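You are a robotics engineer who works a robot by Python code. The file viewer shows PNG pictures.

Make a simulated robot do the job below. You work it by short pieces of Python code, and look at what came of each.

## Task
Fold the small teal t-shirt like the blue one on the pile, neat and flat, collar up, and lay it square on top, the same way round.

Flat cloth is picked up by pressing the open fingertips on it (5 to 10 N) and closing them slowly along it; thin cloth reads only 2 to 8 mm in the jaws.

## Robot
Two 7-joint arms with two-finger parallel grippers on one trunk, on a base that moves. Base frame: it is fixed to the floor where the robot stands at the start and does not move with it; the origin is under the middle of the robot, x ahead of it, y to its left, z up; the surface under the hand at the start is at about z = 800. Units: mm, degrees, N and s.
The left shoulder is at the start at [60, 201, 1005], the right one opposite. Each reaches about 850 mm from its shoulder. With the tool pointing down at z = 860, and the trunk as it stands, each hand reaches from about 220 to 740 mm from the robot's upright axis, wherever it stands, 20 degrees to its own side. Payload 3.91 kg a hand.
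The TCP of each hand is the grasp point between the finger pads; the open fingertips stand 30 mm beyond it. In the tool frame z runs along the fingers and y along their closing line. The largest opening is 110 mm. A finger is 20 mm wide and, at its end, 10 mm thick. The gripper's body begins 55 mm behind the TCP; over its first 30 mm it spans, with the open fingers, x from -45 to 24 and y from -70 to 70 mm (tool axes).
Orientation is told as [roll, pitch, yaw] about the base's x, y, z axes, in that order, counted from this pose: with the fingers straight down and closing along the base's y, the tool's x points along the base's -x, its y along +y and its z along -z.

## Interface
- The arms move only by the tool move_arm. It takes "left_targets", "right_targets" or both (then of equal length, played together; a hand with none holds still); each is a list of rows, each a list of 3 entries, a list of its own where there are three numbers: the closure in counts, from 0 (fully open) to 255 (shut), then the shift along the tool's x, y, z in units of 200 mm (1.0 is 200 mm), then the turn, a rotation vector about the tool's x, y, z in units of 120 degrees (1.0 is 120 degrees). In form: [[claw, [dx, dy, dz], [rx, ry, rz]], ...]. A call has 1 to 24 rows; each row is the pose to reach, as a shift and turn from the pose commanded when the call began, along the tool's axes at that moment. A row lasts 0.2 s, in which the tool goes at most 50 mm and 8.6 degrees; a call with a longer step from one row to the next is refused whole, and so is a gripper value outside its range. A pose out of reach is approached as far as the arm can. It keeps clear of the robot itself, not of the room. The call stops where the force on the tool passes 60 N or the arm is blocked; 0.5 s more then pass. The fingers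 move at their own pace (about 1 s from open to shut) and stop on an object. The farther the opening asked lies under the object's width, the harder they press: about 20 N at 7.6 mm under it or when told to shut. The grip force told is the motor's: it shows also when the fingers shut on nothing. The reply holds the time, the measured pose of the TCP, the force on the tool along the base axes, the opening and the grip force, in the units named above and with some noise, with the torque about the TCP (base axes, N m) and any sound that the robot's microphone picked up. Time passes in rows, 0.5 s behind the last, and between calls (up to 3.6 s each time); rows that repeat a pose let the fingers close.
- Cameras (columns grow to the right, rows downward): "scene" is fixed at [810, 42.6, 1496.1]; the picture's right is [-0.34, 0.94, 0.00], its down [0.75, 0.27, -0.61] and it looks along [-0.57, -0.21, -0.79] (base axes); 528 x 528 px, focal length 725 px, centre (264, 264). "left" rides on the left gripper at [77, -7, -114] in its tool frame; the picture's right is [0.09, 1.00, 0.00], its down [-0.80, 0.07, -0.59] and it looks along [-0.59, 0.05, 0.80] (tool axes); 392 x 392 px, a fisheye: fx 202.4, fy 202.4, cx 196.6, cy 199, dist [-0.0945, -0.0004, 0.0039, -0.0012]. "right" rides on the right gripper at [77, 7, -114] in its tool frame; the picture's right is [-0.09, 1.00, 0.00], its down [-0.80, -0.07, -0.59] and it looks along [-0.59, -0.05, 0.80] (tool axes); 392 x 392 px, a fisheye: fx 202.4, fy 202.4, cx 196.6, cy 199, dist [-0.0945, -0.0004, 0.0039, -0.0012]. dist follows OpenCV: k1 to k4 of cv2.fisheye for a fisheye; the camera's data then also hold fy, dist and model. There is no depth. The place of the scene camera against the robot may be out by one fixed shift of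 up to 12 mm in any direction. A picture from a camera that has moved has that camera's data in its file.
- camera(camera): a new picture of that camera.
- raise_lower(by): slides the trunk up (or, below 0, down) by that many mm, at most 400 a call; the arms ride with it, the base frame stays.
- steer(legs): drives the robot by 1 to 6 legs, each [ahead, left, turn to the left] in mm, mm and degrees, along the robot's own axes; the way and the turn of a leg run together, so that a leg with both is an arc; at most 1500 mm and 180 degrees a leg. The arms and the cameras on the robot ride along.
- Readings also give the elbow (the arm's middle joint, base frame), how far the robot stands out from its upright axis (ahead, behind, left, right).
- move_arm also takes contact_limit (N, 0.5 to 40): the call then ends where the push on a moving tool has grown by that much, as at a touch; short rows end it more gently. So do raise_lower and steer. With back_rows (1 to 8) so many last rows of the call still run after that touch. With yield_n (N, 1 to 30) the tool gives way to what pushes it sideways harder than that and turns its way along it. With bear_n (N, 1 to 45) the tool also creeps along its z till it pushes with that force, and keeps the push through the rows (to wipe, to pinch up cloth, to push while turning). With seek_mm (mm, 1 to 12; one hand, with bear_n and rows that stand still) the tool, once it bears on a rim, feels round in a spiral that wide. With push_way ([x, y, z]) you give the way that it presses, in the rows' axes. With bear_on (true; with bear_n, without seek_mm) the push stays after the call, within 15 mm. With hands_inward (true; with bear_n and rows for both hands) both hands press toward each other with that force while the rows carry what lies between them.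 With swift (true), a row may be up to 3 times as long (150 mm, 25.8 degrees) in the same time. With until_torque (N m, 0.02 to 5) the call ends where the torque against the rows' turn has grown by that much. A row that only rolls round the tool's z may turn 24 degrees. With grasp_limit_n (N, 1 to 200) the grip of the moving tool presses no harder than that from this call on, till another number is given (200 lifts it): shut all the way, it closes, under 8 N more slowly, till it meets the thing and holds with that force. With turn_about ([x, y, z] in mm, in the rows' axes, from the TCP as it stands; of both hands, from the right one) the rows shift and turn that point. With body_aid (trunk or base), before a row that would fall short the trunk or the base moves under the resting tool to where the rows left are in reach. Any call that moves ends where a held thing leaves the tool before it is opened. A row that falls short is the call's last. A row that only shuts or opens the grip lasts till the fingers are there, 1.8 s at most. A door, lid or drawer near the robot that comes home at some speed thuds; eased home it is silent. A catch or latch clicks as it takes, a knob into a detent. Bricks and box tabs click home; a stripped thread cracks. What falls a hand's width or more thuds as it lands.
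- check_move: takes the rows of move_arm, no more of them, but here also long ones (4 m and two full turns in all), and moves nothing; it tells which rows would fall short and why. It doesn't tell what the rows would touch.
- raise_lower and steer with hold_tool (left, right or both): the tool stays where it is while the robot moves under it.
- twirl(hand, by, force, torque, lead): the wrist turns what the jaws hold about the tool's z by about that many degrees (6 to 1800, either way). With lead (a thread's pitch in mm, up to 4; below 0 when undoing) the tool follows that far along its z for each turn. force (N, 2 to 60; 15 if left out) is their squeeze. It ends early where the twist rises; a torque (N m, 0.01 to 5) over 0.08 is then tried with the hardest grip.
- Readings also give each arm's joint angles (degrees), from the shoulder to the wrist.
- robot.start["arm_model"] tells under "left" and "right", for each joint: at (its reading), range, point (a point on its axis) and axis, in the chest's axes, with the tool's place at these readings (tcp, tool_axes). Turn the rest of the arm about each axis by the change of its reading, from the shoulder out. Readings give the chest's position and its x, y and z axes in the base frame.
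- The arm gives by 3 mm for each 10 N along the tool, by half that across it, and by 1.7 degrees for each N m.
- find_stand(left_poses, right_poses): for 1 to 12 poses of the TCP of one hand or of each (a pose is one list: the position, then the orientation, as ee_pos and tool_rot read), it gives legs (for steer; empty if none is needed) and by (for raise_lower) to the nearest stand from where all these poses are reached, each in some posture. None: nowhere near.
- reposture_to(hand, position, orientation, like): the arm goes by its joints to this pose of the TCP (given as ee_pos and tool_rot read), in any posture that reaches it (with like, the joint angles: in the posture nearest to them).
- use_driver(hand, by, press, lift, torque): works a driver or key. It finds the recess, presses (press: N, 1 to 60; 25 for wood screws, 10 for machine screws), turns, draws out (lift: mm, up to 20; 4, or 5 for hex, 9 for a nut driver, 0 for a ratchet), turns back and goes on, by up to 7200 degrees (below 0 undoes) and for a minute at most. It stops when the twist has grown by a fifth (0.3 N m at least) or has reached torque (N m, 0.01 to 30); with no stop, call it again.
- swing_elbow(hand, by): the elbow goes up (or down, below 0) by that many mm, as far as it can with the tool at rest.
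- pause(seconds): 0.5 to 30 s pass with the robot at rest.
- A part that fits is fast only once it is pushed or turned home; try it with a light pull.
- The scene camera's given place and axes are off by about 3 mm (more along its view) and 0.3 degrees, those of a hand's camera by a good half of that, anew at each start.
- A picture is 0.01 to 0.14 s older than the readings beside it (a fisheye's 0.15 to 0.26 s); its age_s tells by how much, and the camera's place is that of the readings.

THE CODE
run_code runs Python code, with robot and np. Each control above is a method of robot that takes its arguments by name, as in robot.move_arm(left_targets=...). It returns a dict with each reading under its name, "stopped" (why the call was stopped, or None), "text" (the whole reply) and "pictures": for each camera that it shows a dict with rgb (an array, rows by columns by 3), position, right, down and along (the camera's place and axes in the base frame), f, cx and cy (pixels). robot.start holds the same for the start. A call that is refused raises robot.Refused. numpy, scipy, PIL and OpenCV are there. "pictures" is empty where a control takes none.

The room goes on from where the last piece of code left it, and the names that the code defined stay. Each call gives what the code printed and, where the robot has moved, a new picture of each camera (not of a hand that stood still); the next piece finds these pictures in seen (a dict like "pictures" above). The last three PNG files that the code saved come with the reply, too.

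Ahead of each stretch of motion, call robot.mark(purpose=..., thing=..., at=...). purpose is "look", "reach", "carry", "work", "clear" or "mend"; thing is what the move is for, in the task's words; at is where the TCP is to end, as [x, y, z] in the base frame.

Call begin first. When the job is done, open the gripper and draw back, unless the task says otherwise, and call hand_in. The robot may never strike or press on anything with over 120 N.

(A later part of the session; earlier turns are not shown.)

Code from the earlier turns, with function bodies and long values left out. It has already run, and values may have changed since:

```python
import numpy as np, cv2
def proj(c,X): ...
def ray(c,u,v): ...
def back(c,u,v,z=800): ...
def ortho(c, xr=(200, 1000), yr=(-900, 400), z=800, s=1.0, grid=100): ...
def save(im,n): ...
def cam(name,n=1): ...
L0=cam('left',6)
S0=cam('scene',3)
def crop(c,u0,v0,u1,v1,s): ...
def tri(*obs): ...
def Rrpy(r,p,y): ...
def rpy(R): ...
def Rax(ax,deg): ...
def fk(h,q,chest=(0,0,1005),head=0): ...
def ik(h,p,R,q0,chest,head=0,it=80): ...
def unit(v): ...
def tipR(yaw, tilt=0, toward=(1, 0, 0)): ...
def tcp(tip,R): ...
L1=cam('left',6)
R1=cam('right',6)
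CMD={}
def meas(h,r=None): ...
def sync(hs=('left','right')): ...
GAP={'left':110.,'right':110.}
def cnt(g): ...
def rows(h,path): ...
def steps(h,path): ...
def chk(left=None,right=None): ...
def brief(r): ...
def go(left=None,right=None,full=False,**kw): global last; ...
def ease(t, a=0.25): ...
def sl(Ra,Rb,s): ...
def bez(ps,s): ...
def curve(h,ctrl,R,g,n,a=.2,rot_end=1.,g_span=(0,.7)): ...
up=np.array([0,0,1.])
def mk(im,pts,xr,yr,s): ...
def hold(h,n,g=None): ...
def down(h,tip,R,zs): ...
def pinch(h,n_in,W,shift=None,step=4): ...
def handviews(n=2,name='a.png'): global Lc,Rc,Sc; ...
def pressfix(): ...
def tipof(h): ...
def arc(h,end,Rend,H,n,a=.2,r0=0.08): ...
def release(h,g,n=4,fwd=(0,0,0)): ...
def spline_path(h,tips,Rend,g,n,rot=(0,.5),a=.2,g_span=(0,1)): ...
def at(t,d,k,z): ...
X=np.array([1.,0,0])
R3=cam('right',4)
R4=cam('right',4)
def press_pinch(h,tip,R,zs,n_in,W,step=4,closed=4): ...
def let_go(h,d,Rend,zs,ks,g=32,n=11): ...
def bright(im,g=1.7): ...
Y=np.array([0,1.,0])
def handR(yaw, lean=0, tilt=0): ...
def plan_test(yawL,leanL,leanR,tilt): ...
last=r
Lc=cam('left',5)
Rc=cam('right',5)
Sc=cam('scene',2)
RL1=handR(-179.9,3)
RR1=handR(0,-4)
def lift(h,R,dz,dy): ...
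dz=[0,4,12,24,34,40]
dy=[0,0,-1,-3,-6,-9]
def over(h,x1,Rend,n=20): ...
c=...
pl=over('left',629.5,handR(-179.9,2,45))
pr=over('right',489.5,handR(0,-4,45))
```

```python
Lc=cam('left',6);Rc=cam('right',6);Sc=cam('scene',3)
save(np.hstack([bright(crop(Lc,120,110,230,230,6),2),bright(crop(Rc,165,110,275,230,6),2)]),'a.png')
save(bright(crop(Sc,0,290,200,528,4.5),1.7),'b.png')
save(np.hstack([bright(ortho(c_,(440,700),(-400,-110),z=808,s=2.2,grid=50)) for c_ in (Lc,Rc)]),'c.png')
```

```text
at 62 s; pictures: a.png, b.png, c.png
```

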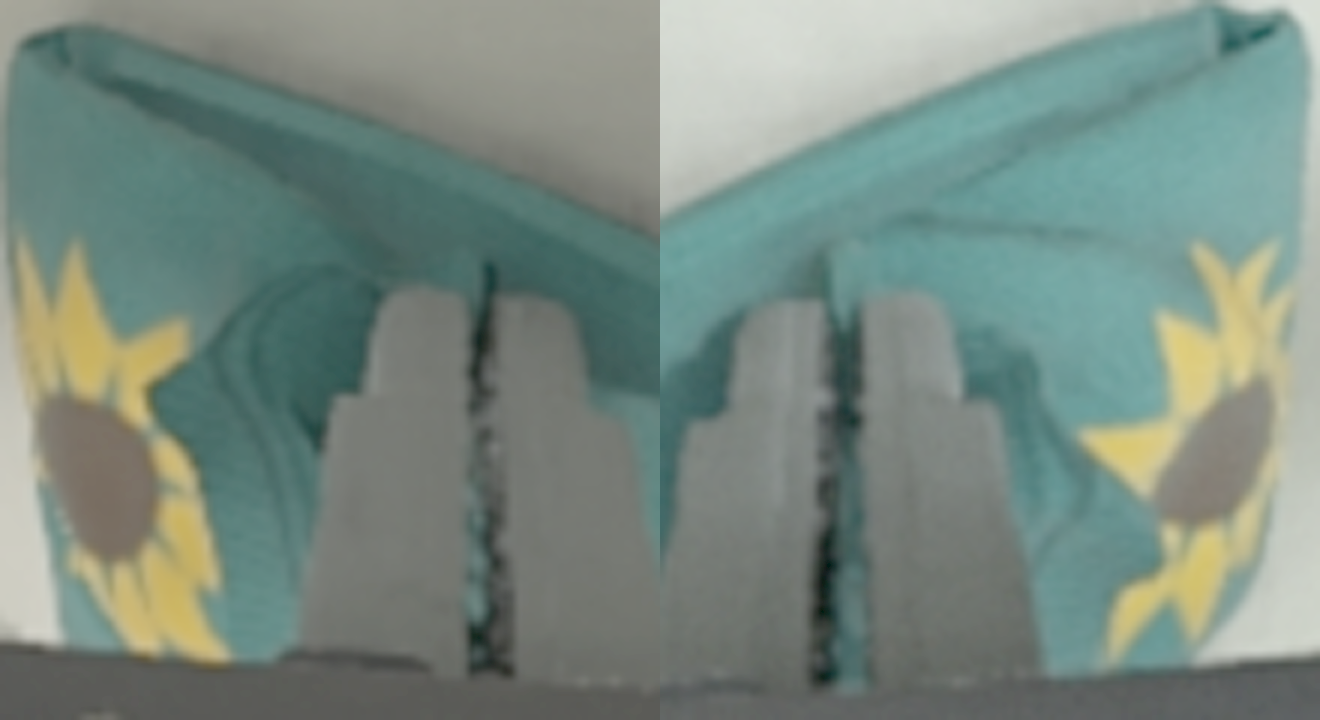

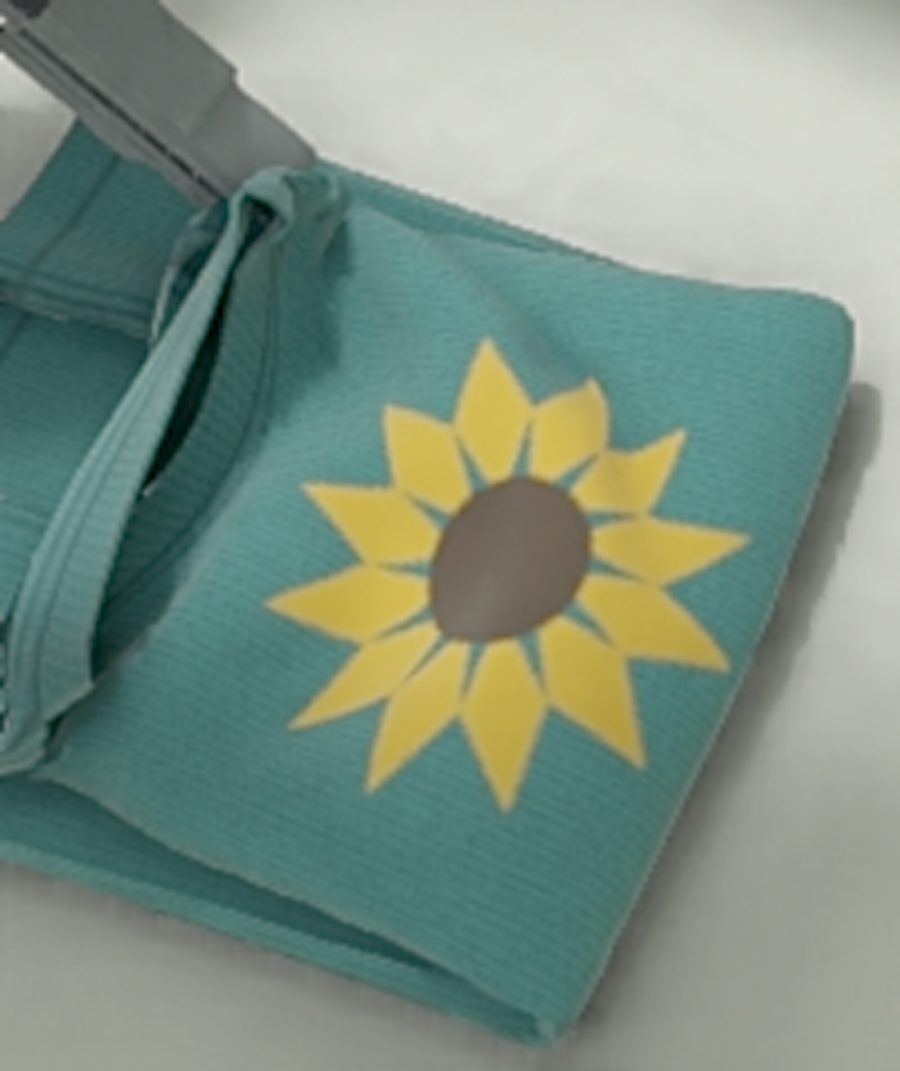

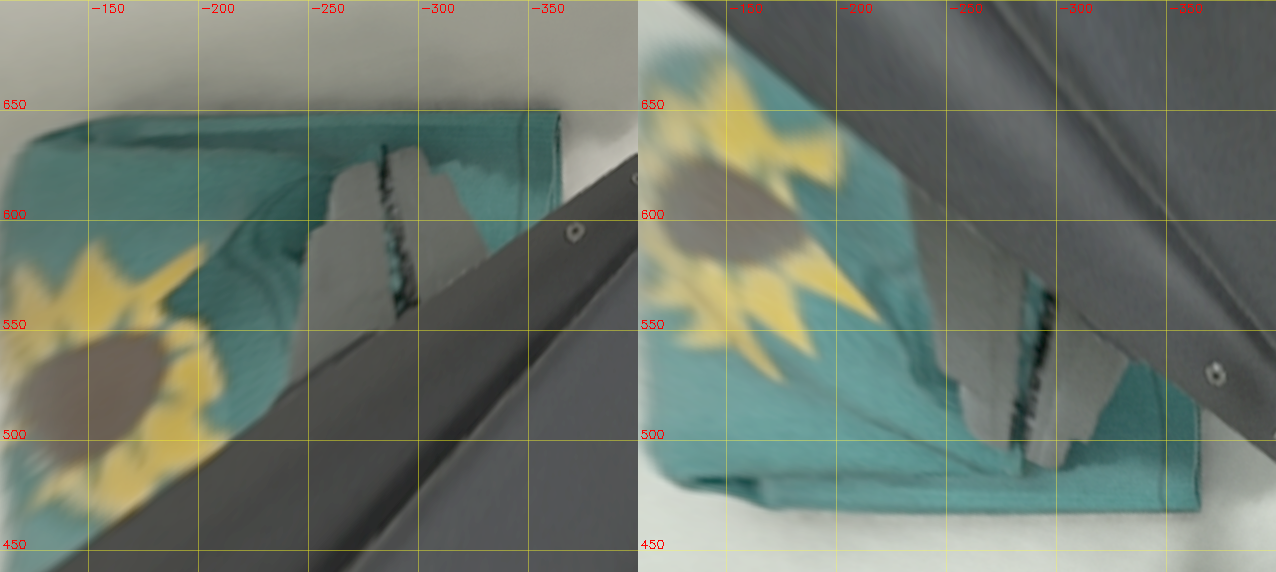

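```python
def release2(h,g,n,fwd):
    p,R=CMD[h];y=R[:,1]*np.sign(R[2,1]);out=[]
    for i in range(1,n+1):
        s=i/n;gg=3+(g-3)*s
        out.append((p+y*(gg-3)/2+np.array(fwd)*s,R,gg))
    return out
pl=release2('left',56,5,(0,-16,-2));pr=release2('right',56,5,(0,-14,-3))
c=chk(pl,pr)
if 'every row is in reach' in c['text']:
    robot.mark(purpose="clear",thing="collar of the teal t-shirt",at=[float(v) for v in pl[-1][0]])
    go(pl,pr);handviews(3)
    save(np.hstack([bright(crop(Lc,96,90,296,240,3.2),2),bright(crop(Rc,96,90,296,240,3.2),2)]),'a.png')
    save(bright(crop(Sc,0,270,200,528,4),1.7),'b.png')
```

```text
{'left': (np.float64(3.4), 0), 'right': (np.float64(3.3), 0)}
every row is in reach
t 63.2 stopped None chest [173.1, -192.0, 1120.8]
left tcp [ 629.9 -314.1  860.7] tip [ 628.9 -292.8  839.6] rot [-45.3, -1.4, -178.6] F [0.6, 0.4, -0.1] gap 56.4 0.1 q [-39.6, 102.3, 19.9, 28.9, -59.5, 107.9, -119.4]
right tcp [ 486.8 -313.8  861.9] tip [ 488.9 -292.6  840.7] rot [45.1, -2.7, -3.0] F [-0.1, 0.0, -1.0] gap 56.7 0.0 q [55.2, 56.3, 36.2, 130.5, -34.5, 10.7, 5.0]
at 63 s; pictures: scene, right, left, a.png, b.png
```

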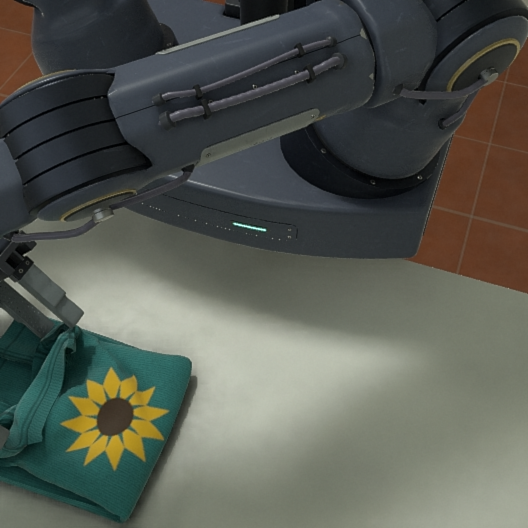

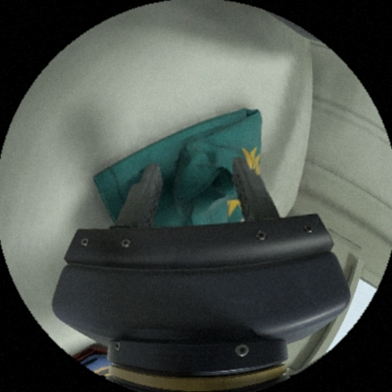

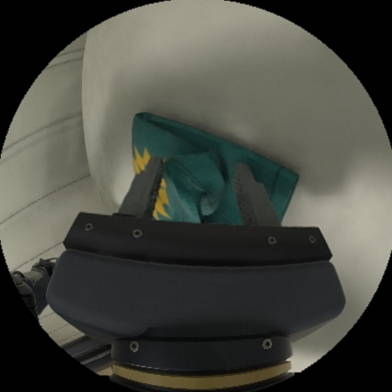

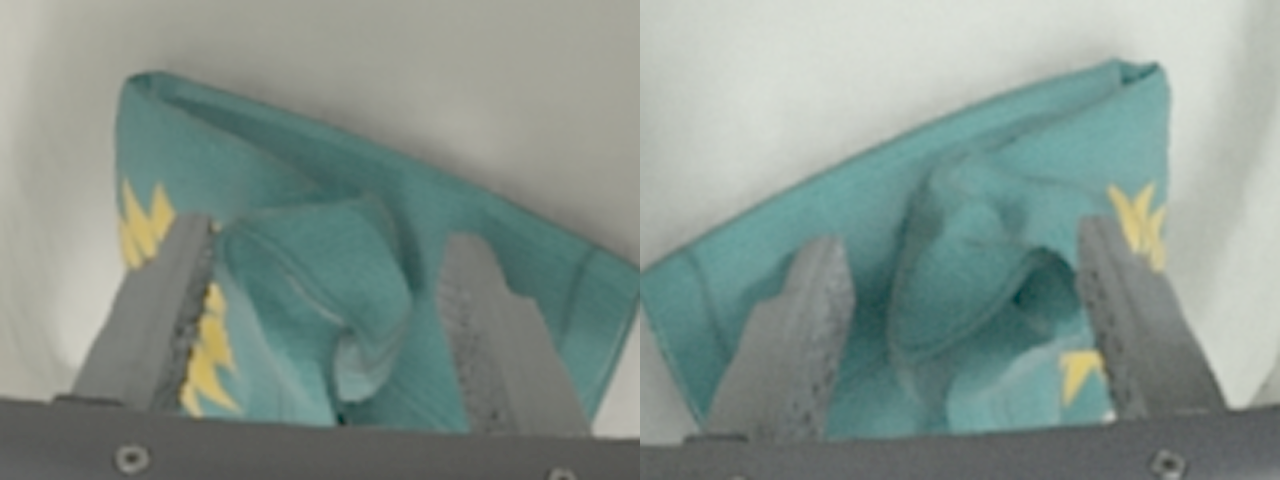

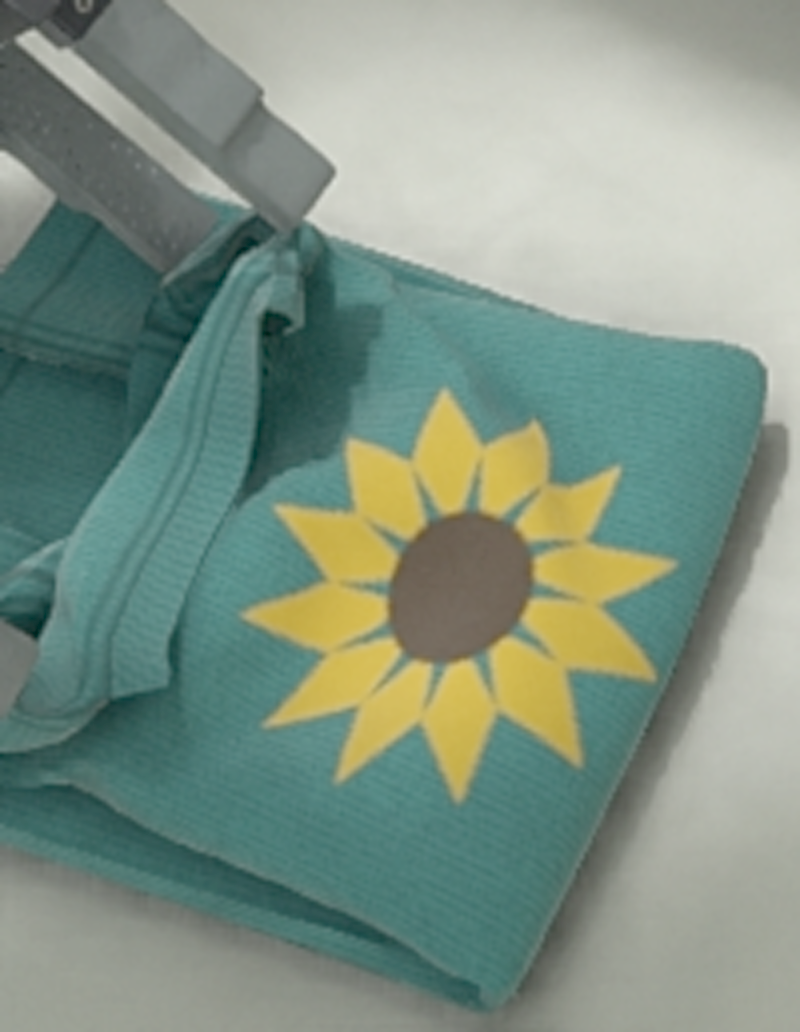

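```python
from scipy.optimize import least_squares
obs=[([396,-358,802],(62,267)),([508,90.5,802],(409,479)),([303,-19.5,802],(356,285)),([359,-110,802],(266,298.5)),([396,-95,802],(268,329))]
def shifted(c,d):
    c=dict(c);c['position']=np.array(c['position'])+d;return c
f=least_squares(lambda d:np.concatenate([proj(shifted(S0,d),X_)-uv for X_,uv in obs]),[0,0,0]);DS=f.x;print(DS,f.fun.round(1))
Lc=cam('left',6);Rc=cam('right',6);Sc=shifted(cam('scene',3),DS)
print('far shoulder',tri((Lc,167.3,162.5),(Sc,11,457)))
print('near shoulder',tri((Rc,221,167),(Sc,77,327)))
for nm,uv in [('far tip',(42.5,442)),('near tip',(75,351)),('mid',(55,403)),('flower',(115,416))]:
    print(nm,[back(Sc,*uv,z).round(0) for z in (820,830,840)])
print('flower',tri((Sc,115,416),(Lc,*proj(Lc,[555,-200,825]))))
def grid3(c,im,u0,v0,s,x,ys,zs):
    for y in ys:
        for z in zs:
            u,v=proj(c,[x,y,z]);cv2.circle(im,(int((u-u0+.5)*s),int((v-v0+.5)*s)),2,(255,0,0) if z==zs[0] else (255,0,255),-1)
            if z==zs[0]: cv2.putText(im,str(y),(int((u-u0)*s)-15,int((v-v0)*s)-6),0,.35,(255,0,0),1)
    return im
a=grid3(Lc,bright(crop(Lc,130,110,260,230,5),2),130,110,5,632,range(-340,-220,20),(810,820,830,840,850))
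b=grid3(Rc,bright(crop(Rc,135,110,265,230,5),2),135,110,5,488,range(-340,-220,20),(810,820,830,840,850))
save(np.hstack([a,b]),'a.png')
save(bright(ortho(Sc,(440,680),(-380,-110),z=830,s=4,grid=50)),'c.png')
```

```text
[-5.68977763  6.83291596 -7.8309544 ] [-1.4 -1.6 -0.5 -1.5  0.5  0.3  1.1  2.   0.4  1. ]
far shoulder (array([ 630.4, -263.9,  847.6]), [array([ 0.7, -5.3]), array([ 0.6, -5.2])])
near shoulder (array([ 491.4, -272.9,  851.5]), [array([ 0.7, -1.4]), array([-1.2,  0.6])])
far tip [array([ 604., -254.,  820.]), array([ 607., -250.,  830.]), array([ 610., -245.,  840.])]
near tip [array([ 502., -275.,  820.]), array([ 507., -270.,  830.]), array([ 511., -265.,  840.])]
mid [array([ 563., -264.,  820.]), array([ 567., -260.,  830.]), array([ 570., -255.,  840.])]
flower [array([ 555., -201.,  820.]), array([ 559., -197.,  830.]), array([ 562., -193.,  840.])]
flower (array([ 555.6, -199.5,  824.5]), [array([-0. , -0.9]), array([ 0.1, -0.7])])
at 63 s; pictures: a.png, c.png
```

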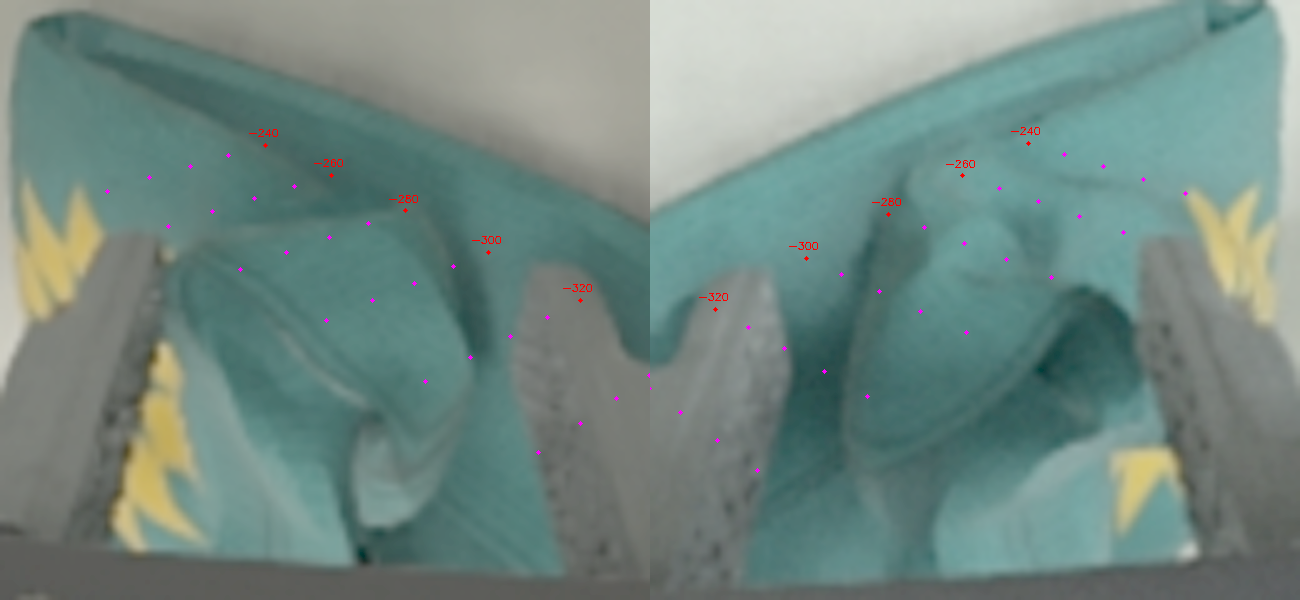

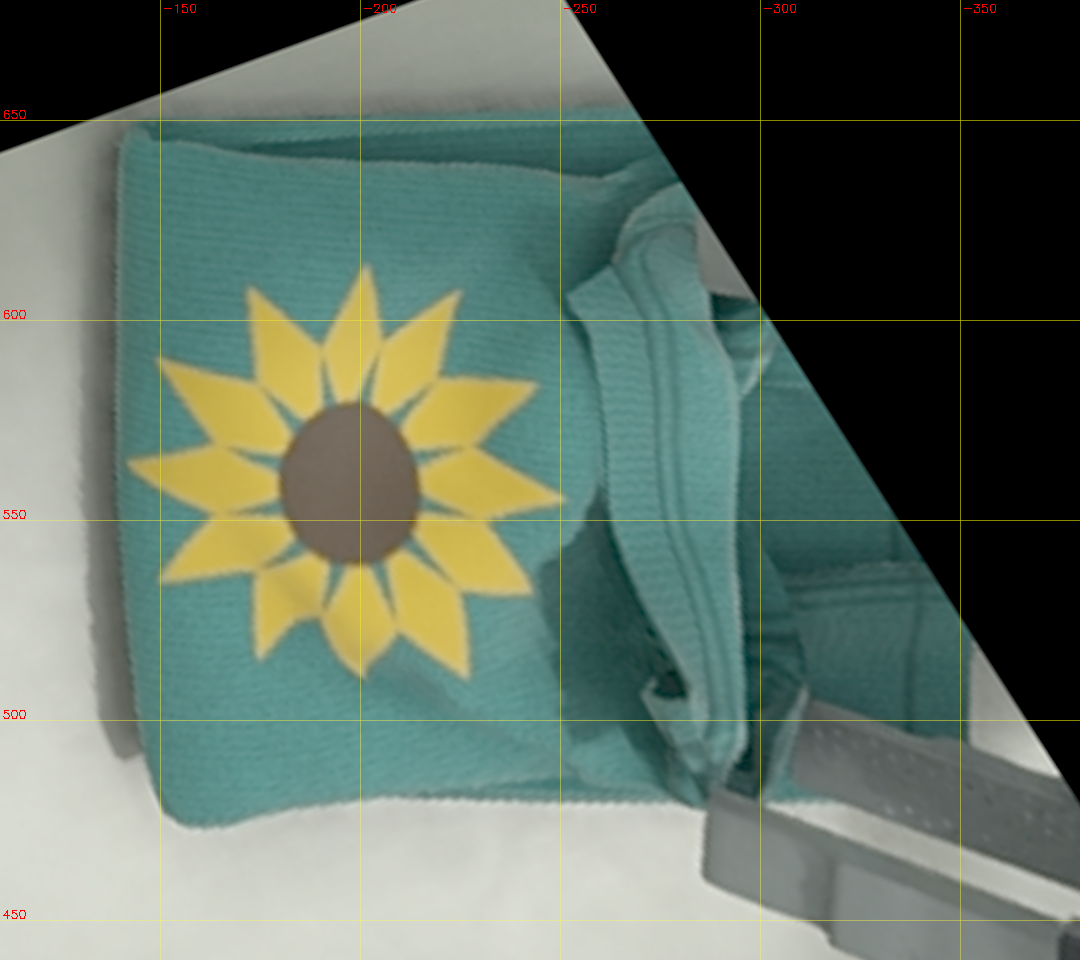

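```python
def stroke(h,yaw,lean0,lean1,x0,x1,keys):
    out=[]
    for (uy,uz,th,g,s) in keys:
        R=handR(yaw,lean0+(lean1-lean0)*s,th);yu=np.array([0,np.cos(np.radians(th)),np.sin(np.radians(th))])
        t=np.array([x0+(x1-x0)*s,uy,uz])-yu*g/2
        out.append((tcp(t,R),R,float(g)))
    return out
keys=[(-267,861,41,63,.1),(-257,860,34,71,.3),(-247,855,26,78,.5),(-241,846,18,84,.7),(-242,837,10,86,.9),(-249,832,4,86,1),(-262,830,0,86,1),(-278,829,0,86,1),(-295,827,0,86,1),(-312,825,0,86,1),(-329,823,0,86,1),(-345,823,0,86,1),(-357,827,0,86,1),(-363,839,0,80,1),(-360,854,0,70,1),(-352,864,0,62,1),(-346,868,0,56,1)]
pl=stroke('left',-179.9,2,3,629.5,623,keys);pr=stroke('right',0,-4,-6,489.5,496,keys)
print([(round(uy-g*np.cos(np.radians(th))),round(uz-(g+8)*np.sin(np.radians(th)))) for uy,uz,th,g,s in keys])
c=chk(pl,pr)
if 'every row is in reach' in c['text']:
    robot.mark(purpose="work",thing="smooth the collar of the teal t-shirt flat",at=[float(v) for v in pl[-1][0]])
    go(pl,pr);handviews(3)
    save(np.hstack([bright(crop(Lc,46,60,346,240,2.1),2),bright(crop(Rc,46,60,346,240,2.1),2)]),'a.png')
    save(bright(crop(Sc,0,270,200,528,4),1.7),'b.png')
```

```text
[(-315, 814), (-316, 816), (-317, 817), (-321, 818), (-327, 821), (-335, 825), (-348, 830), (-364, 829), (-381, 827), (-398, 825), (-415, 823), (-431, 823), (-443, 827), (-443, 839), (-430, 854), (-414, 864), (-402, 868)]
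{'left': (np.float64(17.1), np.float64(8.0)), 'right': (np.float64(17.1), np.float64(8.0))}
every row is in reach
t 67.1 stopped None chest [173.3, -191.0, 1119.4]
left tcp [ 623.5 -375.1  896.8] tip [ 621.9 -375.   866.8] rot [-0.2, -3.1, -179.9] F [0.2, 0.4, 0.1] gap 56.4 0.0 q [-23.5, 81.8, 37.3, 62.1, -55.7, 70.9, -109.7]
right tcp [ 492.8 -376.9  898.7] tip [ 495.8 -377.   868.8] rot [-0.1, -5.7, -0.1] F [0.0, -0.2, 0.2] gap 55.8 0.0 q [-30.6, 37.0, -32.0, 136.8, -17.5, 6.5, 21.1]
at 67 s; pictures: scene, right, left, a.png, b.png
```

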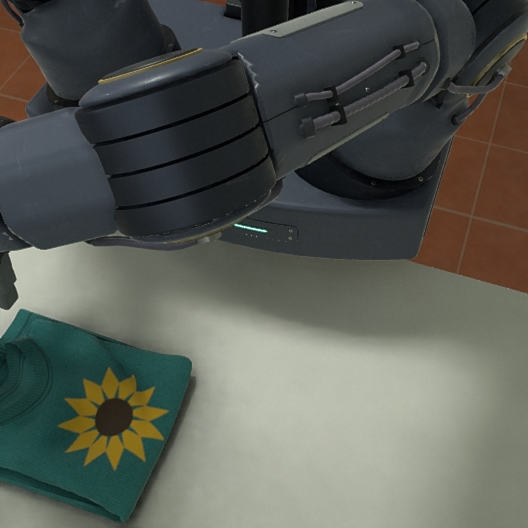

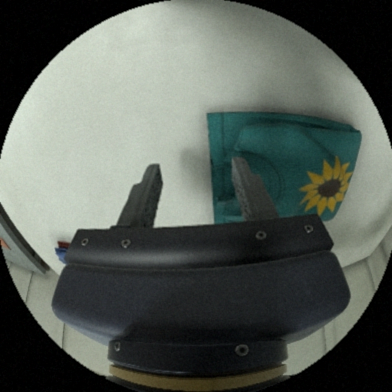

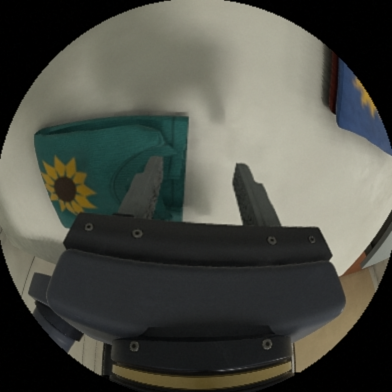

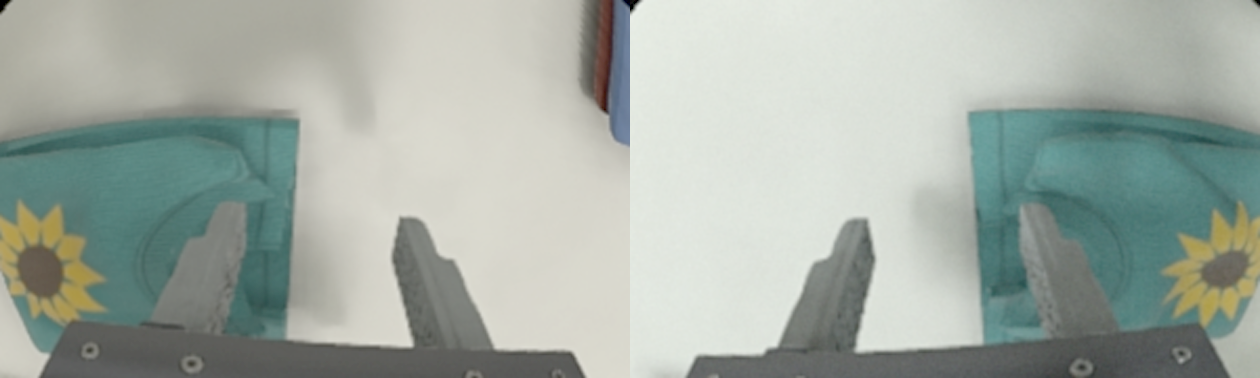

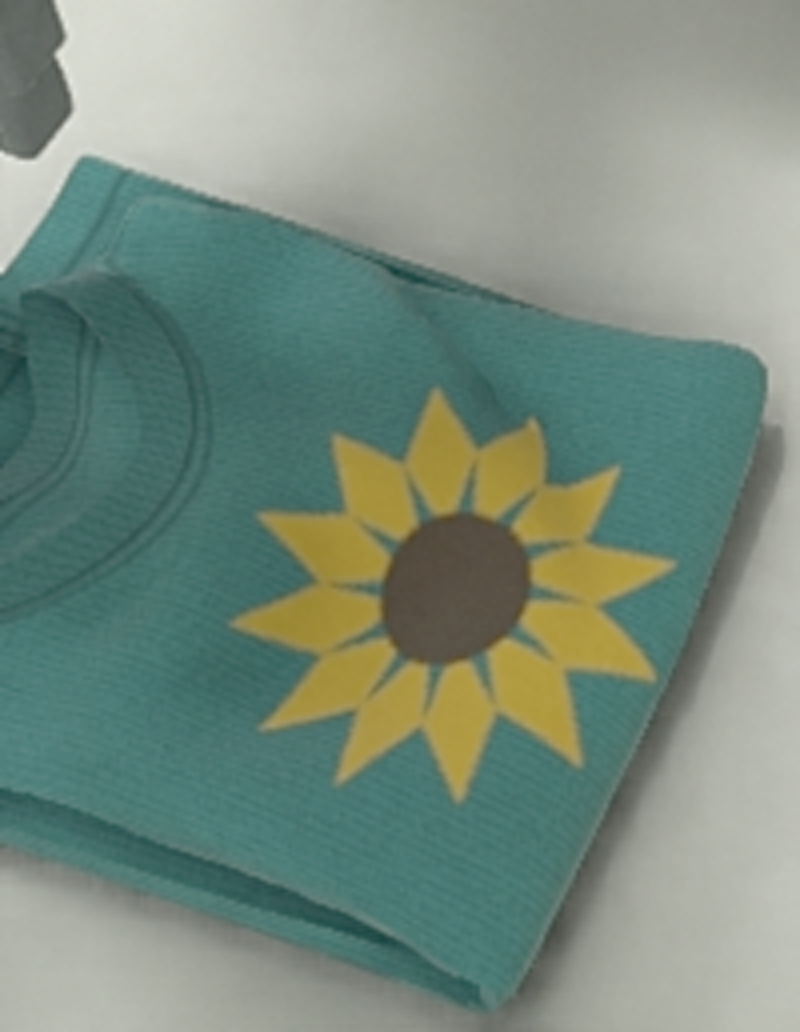

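```python
Lc=cam('left',6);Rc=cam('right',6);Sc=shifted(cam('scene',3),DS)
save(np.hstack([bright(ortho(c_,(440,680),(-380,-120),z=812,s=2.5,grid=50)) for c_ in (Lc,Rc)]),'a.png')
save(bright(ortho(Sc,(440,680),(-380,-110),z=812,s=4,grid=50)),'b.png')
save(np.hstack([bright(crop(Lc,90,100,200,230,6),2),bright(crop(Rc,195,100,305,230,6),2)]),'c.png')
```

```text
at 67 s; pictures: a.png, b.png, c.png
```

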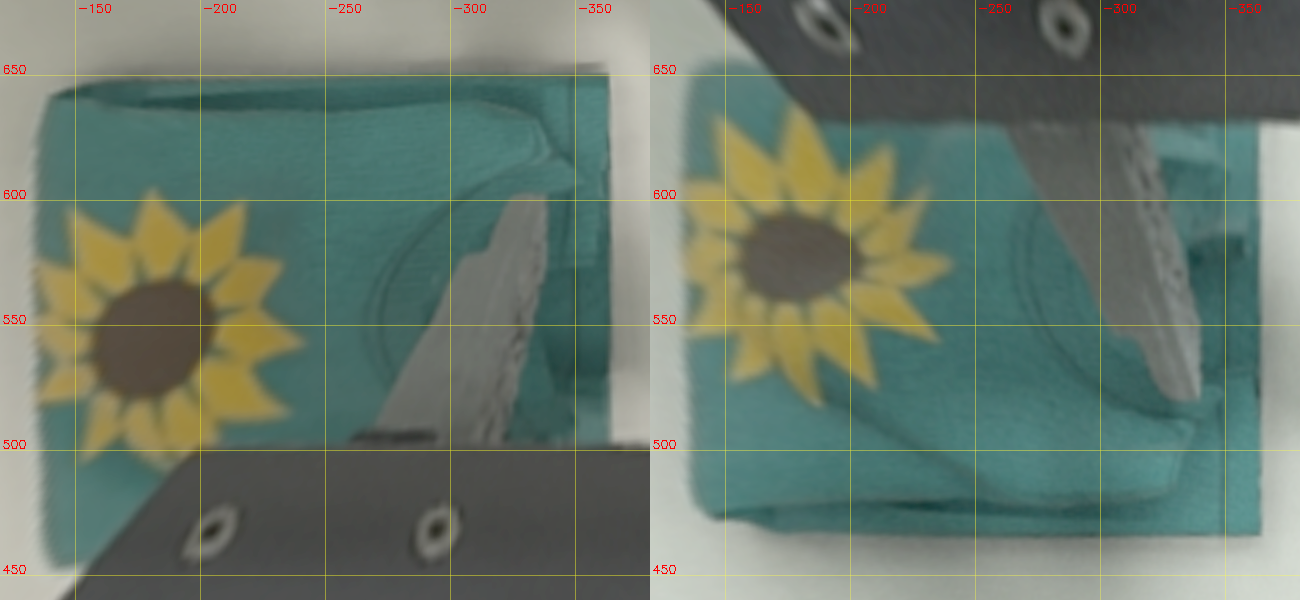

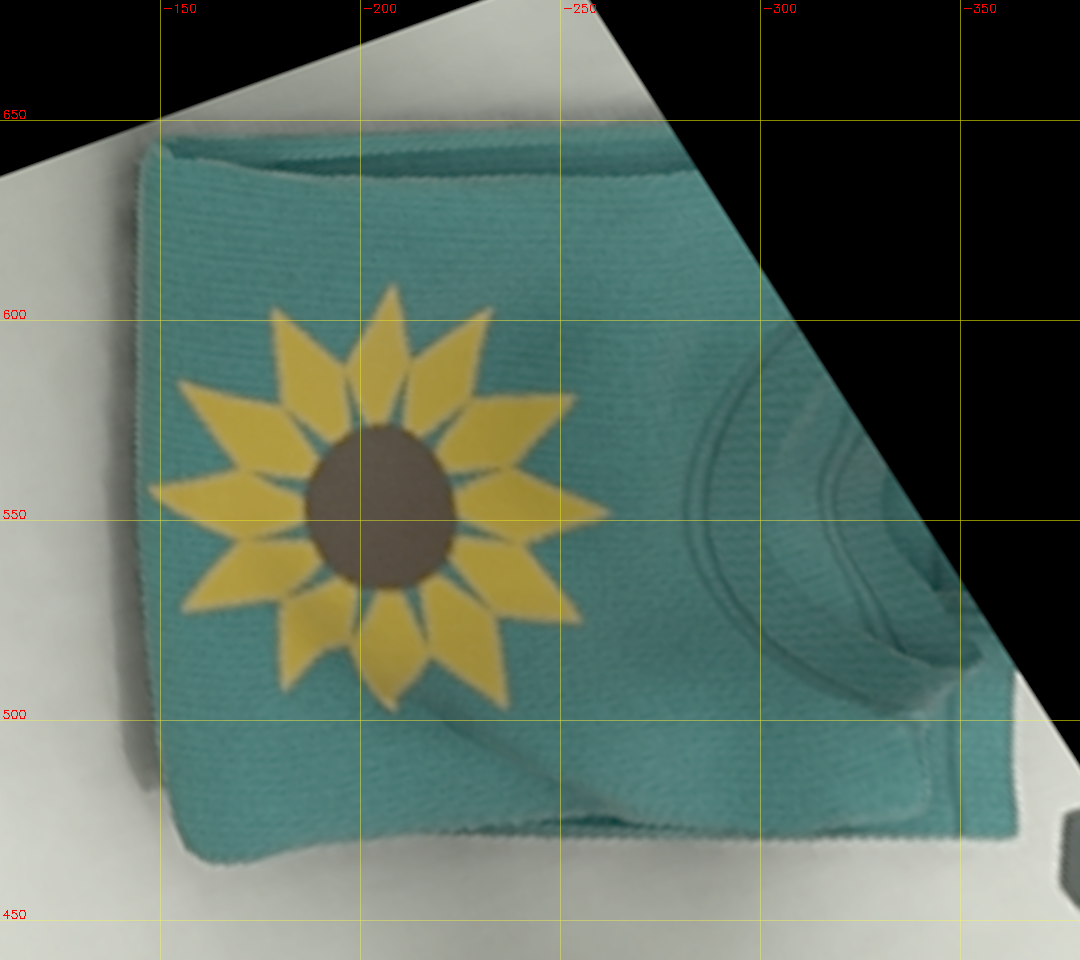

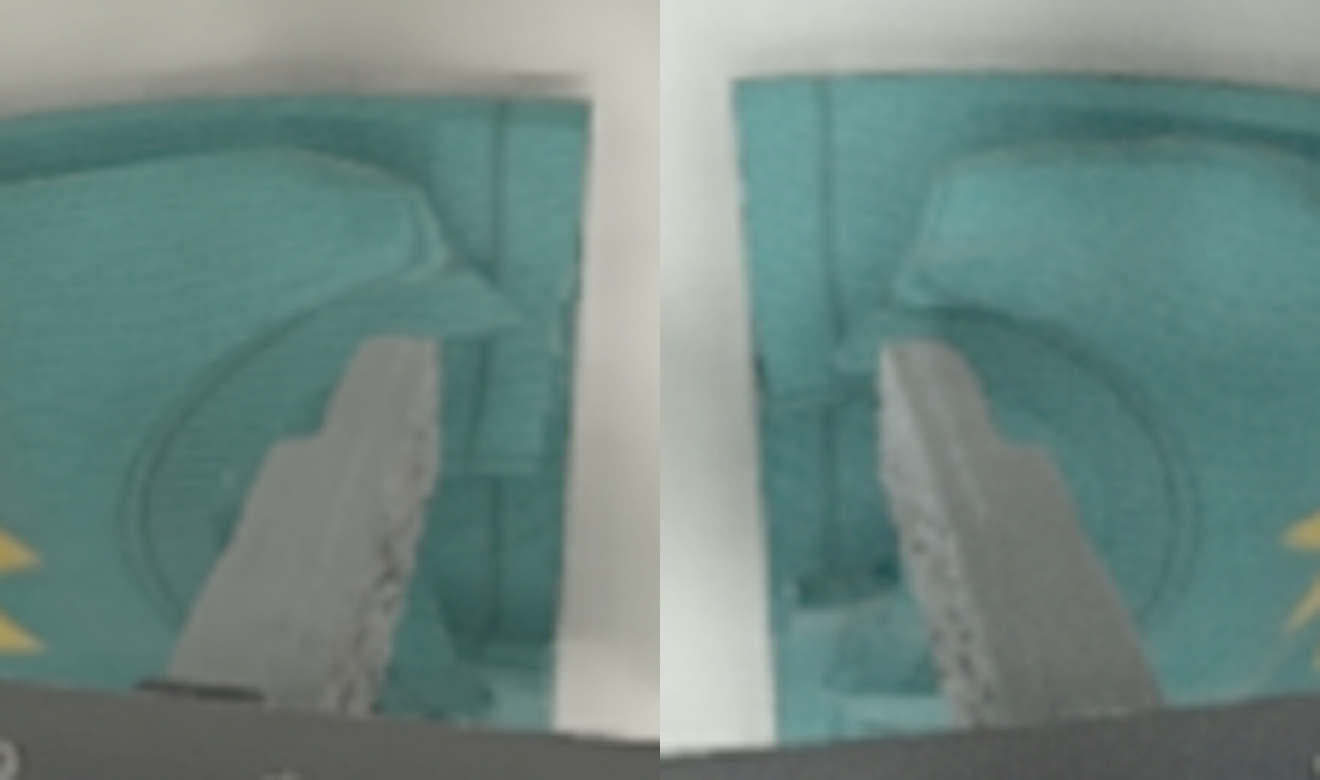

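```python
save(bright(crop(Lc,300,30,392,180,6),1.7),'a.png')
ims=[bright(ortho(c_,(650,910),(-770,-480),z=830,s=1.45,grid=50),1.4) for c_ in (Lc,R4,R3,L0,L1,R1)]
save(np.vstack([np.hstack(ims[:3]),np.hstack(ims[3:])]),'b.png')
def pose(t,R): return [float(v) for v in tcp(t,R)]+[float(v) for v in rpy(R)]
RLp=handR(-178,3);RRp=handR(2,-4)
r=robot.find_stand(left_poses=[pose([835,-520,1010],RLp),pose([840,-680,838],RLp),pose([840,-770,850],RLp)],right_poses=[pose([706,-525,1010],RRp),pose([711,-685,838],RRp),pose([711,-775,850],RRp)]);print(r['text'])
for base,hd in [((290,-500),0),((290,-500),-10),((280,-500),-15),((270,-480),-20)]:
    print(base,hd)
    for h,R,ts in (('left',RLp,[[835,-520,1010],[840,-680,838],[840,-770,850]]),('right',RRp,[[706,-525,1010],[711,-685,838],[711,-775,850]])):
        q=last[h+'_joint angles']
        for t in ts:
            q,e,an=ik(h,tcp(t,R),R,q,(*base,1120),hd,it=200);pts=fk(h,q,(*base,1120),hd)[2]
            print('  ',h,t,q.round(0),round(e,1),np.linalg.norm(pts[5]-pts[1]).round())
```

```text
legs: None
by: None
(290, -500) 0
   left [835, -520, 1010] [  -8.   63.   41.   61.  -51.   86. -129.] 0.0 560.0
   left [840, -680, 838] [ -26.   97.   37.   25.  -55.   80. -130.] 0.0 634.0
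   left [840, -770, 850] [ -56.  116.   33.    4.  -50.  113. -168.] 228.5 650.0
   right [706, -525, 1010] [-50.  35. -24. 103.  -7.  50.  31.] 0.0 403.0
   right [711, -685, 838] [-19.  47. -24. 115. -10.  17.  10.] 0.0 350.0
   right [711, -775, 850] [ -4.  40. -22. 114. -14.  20.  -2.] 0.0 356.0
(290, -500) -10
   left [835, -520, 1010] [   4.   54.   41.   73.  -49.   81. -125.] 0.0 524.0
   left [840, -680, 838] [ -13.   86.   35.   46.  -55.   74. -121.] 0.0 599.0
   left [840, -770, 850] [ -34.  107.   38.    4.  -52.   92. -137.] 70.6 650.0
   right [706, -525, 1010] [-52.  42. -19.  96.  -6.  53.  29.] 0.0 437.0
   right [711, -685, 838] [-26.  53. -20. 107. -10.  22.  10.] 0.0 386.0
   right [711, -775, 850] [-13.  47. -19. 107. -13.  25.  -1.] 0.0 390.0
(280, -500) -15
   left [835, -520, 1010] [  10.   50.   40.   75.  -48.   80. -125.] 0.0 516.0
   left [840, -680, 838] [  -7.   82.   34.   50.  -55.   72. -119.] 0.0 589.0
   left [840, -770, 850] [ -23.   98.   36.   11.  -53.   85. -129.] 0.0 647.0
   right [706, -525, 1010] [-53.  46. -16.  90.  -6.  55.  27.] 0.0 462.0
   right [711, -685, 838] [-29.  57. -18. 101. -10.  26.   9.] 0.0 414.0
   right [711, -775, 850] [-16.  51. -17. 100. -13.  29.  -1.] 0.0 417.0
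(270, -480) -20
   left [835, -520, 1010] [  13.   49.   40.   75.  -47.   80. -124.] 0.0 515.0
   left [840, -680, 838] [  -3.   81.   33.   49.  -54.   72. -119.] 0.0 591.0
   left [840, -770, 850] [ -22.  100.   35.    4.  -52.   88. -132.] 7.5 650.0
   right [706, -525, 1010] [-52.  49. -14.  85.  -7.  57.  23.] 0.0 480.0
   right [711, -685, 838] [-29.  59. -16.  95. -10.  30.   7.] 0.0 441.0
   right [711, -775, 850] [-17.  55. -15.  93. -13.  33.  -4.] 0.0 448.0
at 67 s; pictures: scene, a.png, b.png
```

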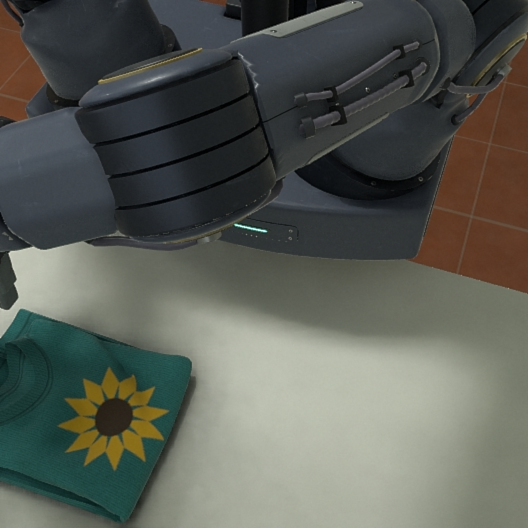

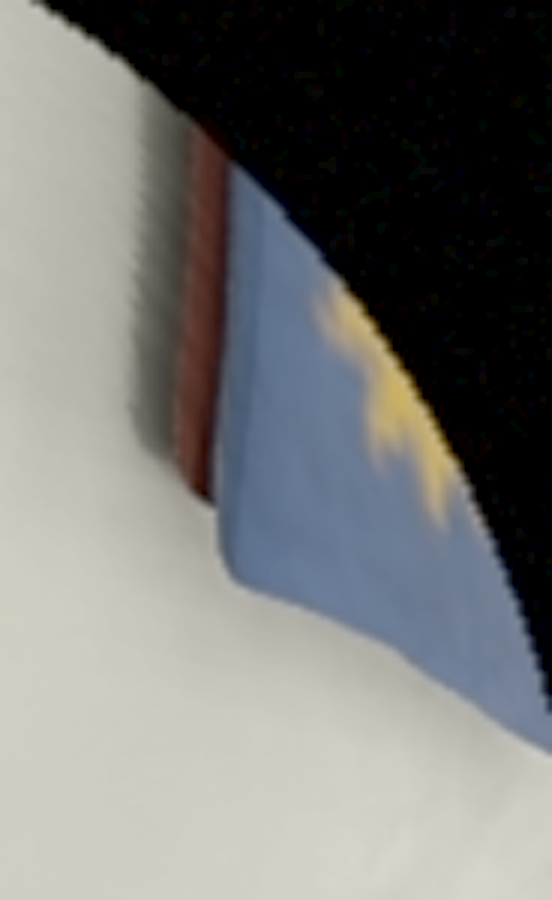

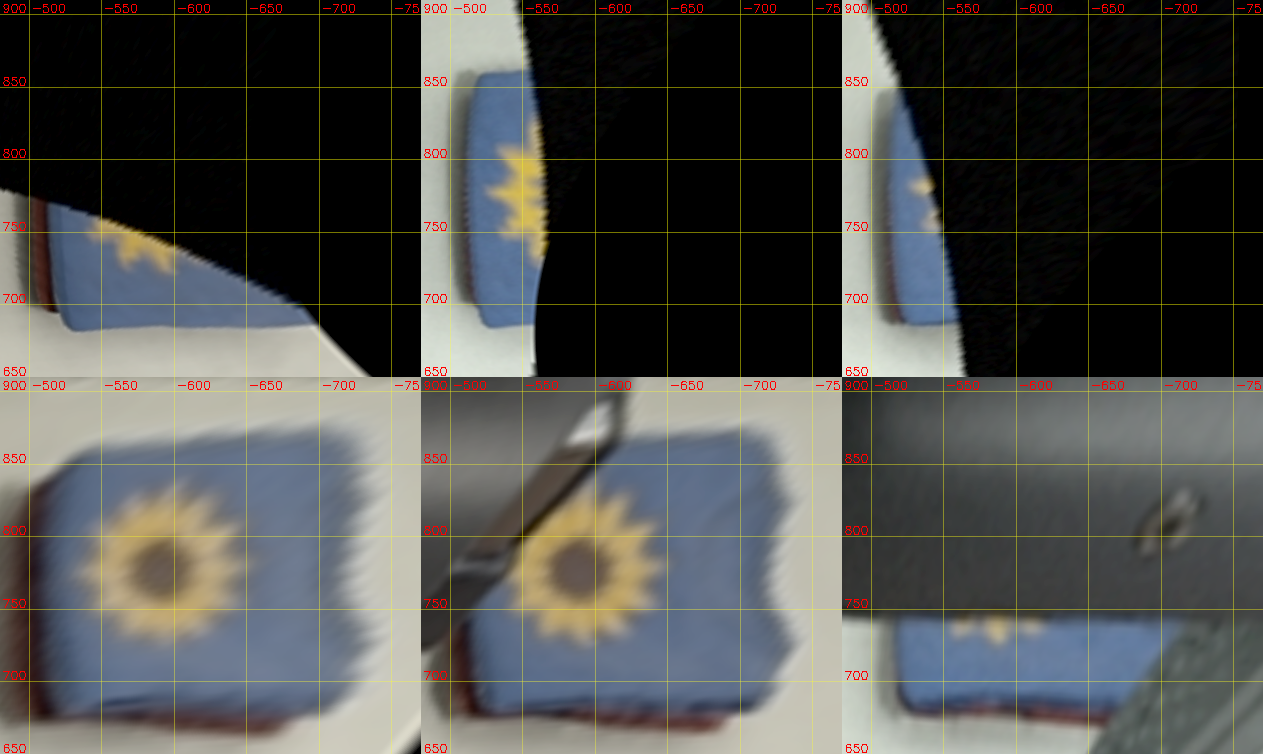

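```python
W=52
RL=handR(-179.9,2.5,4);RR=handR(0,-3,4)
gL=np.array([622,-325,807.]);gR=np.array([492,-324,807.])
pl=curve('left',[tcp(gL,RL)+up*55,tcp(gL,RL)+up*20],RL,W,5,a=.3)
pr=curve('right',[tcp(gR,RR)+up*55,tcp(gR,RR)+up*20],RR,W,5,a=.3)
zs=[820,815,812,811,811,811,811]
sv=dict(GAP);GAP.update(left=W,right=W)
dl=down('left',gL,RL,zs);dr=down('right',gR,RR,zs);GAP.update(sv)
c=chk(pl+dl,pr+dr)
if 'every row is in reach' in c['text']:
    robot.mark(purpose="reach",thing="collar-end corners of the folded teal t-shirt",at=[float(v) for v in tcp(gL,RL)])
    go(pl,pr);t0={h:last[h+'_ft_torque'] for h in ('left','right')};print(t0)
    Lc=cam('left',3);Rc=cam('right',3)
    xr=(440,680);yr=(-390,-230)
    pts=[g+s*Y*W/2+k*X*10 for g in (gL,gR) for s in (-1,1) for k in (-1,1)]
    save(np.hstack([mk(bright(ortho(c_,xr,yr,z=810,s=3.6,grid=50)),pts,xr,yr,3.6) for c_ in (Lc,Rc)]),'b.png')
```

```text
{'left': (np.float64(20.1), np.float64(1.2)), 'right': (np.float64(20.5), np.float64(1.4))}
every row is in reach
t 68.6 stopped None chest [173.4, -190.9, 1119.5]
left tcp [ 622.  -328.2  855.3] tip [ 620.6 -326.1  825.4] rot [-4.1, -2.6, -179.6] F [0.1, 0.3, 0.2] gap 53.3 0.1 q [-19.8, 81.5, 32.8, 69.2, -58.4, 67.0, -107.8]
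right tcp [ 490.7 -328.8  857.9] tip [ 492.2 -326.7  828. ] rot [4.0, -2.8, -0.4] F [0.1, 0.0, 0.2] gap 52.7 0.0 q [-26.3, 47.2, -22.0, 133.3, -13.2, 1.9, 23.8]
{'left': [-0.04, 0.02, 0.01], 'right': [-0.01, 0.01, 0.0]}
at 69 s; pictures: scene, right, left, b.png
```

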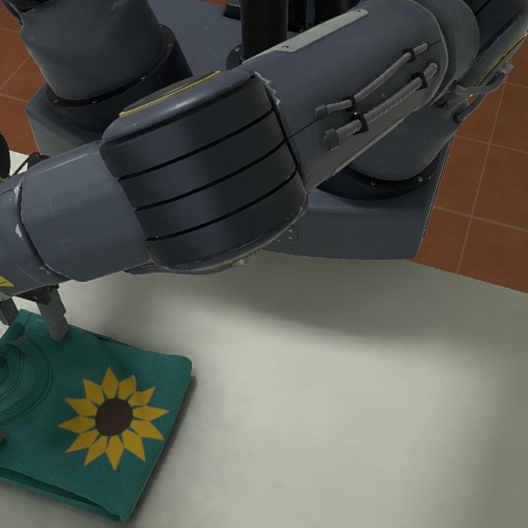

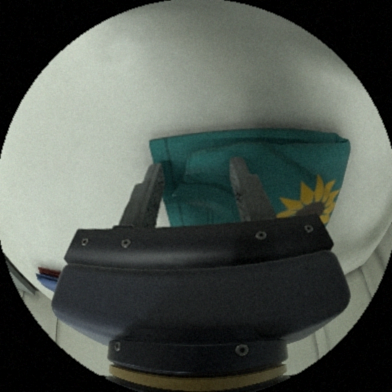

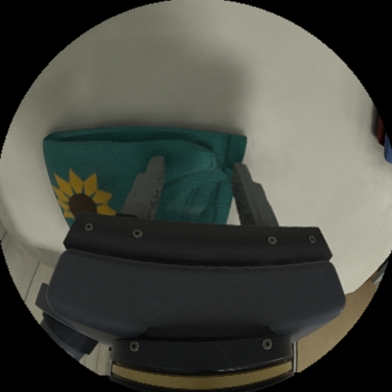

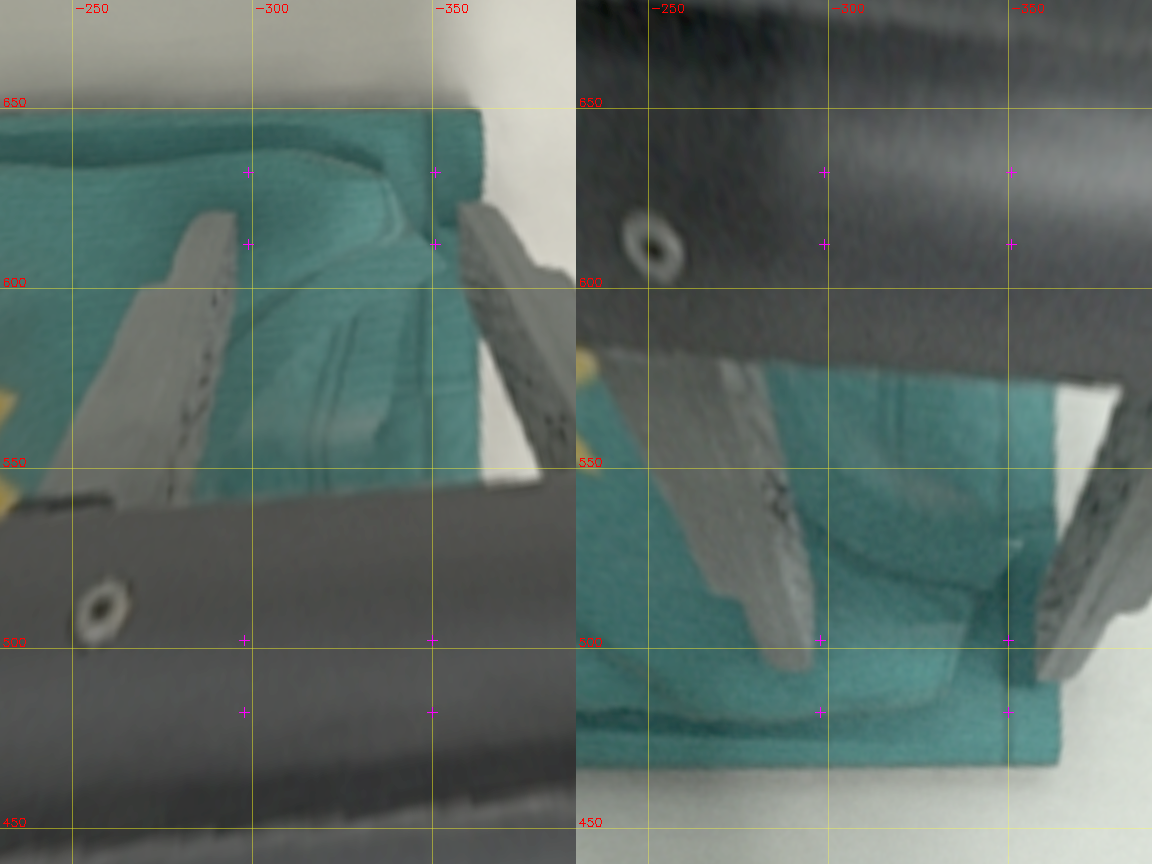

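```python
gL=np.array([623,-324.5,807.]);gR=np.array([491,-323,807.])
zs=[820,815,812,811,811,811,811]
go(down('left',gL,RL,zs),down('right',gR,RR,zs),bear_n=9)
for h in ('left','right'):
    F=np.array(last[h+'_wrist_force']);T=np.array(last[h+'_ft_torque'])-t0[h];p,R=meas(h)
    Tt=T-np.cross(0.03*R[:,2],F)
    print(h,'F',F,'T',T,'load point y,x (mm from tip centre)',round(1000*Tt[0]/F[2],1),round(-1000*Tt[1]/F[2],1))
handviews(3)
save(np.hstack([bright(crop(Lc,126,110,276,230,4.2),2),bright(crop(Rc,126,110,276,230,4.2),2)]),'a.png')
```

```text
t 70.2 stopped None chest [172.5, -190.6, 1119.4]
left tcp [ 623.3 -327.5  836.6] tip [ 622.  -325.5  806.7] rot [-3.8, -2.5, -179.7] F [-0.7, -0.5, 10.1] gap 52.4 0.1 q [-19.4, 83.5, 31.8, 68.3, -59.1, 65.1, -108.2]
right tcp [ 489.3 -326.9  837.1] tip [ 490.8 -325.   807.2] rot [3.7, -2.8, -0.4] F [0.1, -0.7, 6.7] gap 52.7 0.3 q [-25.4, 52.2, -21.8, 132.3, -12.7, -2.0, 24.0]
left F [-0.7 -0.5 10.1] T [-0.1  -0.01  0.  ] load point y,x (mm from tip centre) -10.4 4.4
right F [ 0.1 -0.7  6.7] T [-0.08 -0.03  0.  ] load point y,x (mm from tip centre) -10.7 2.6
at 70 s; pictures: scene, right, left, a.png
```

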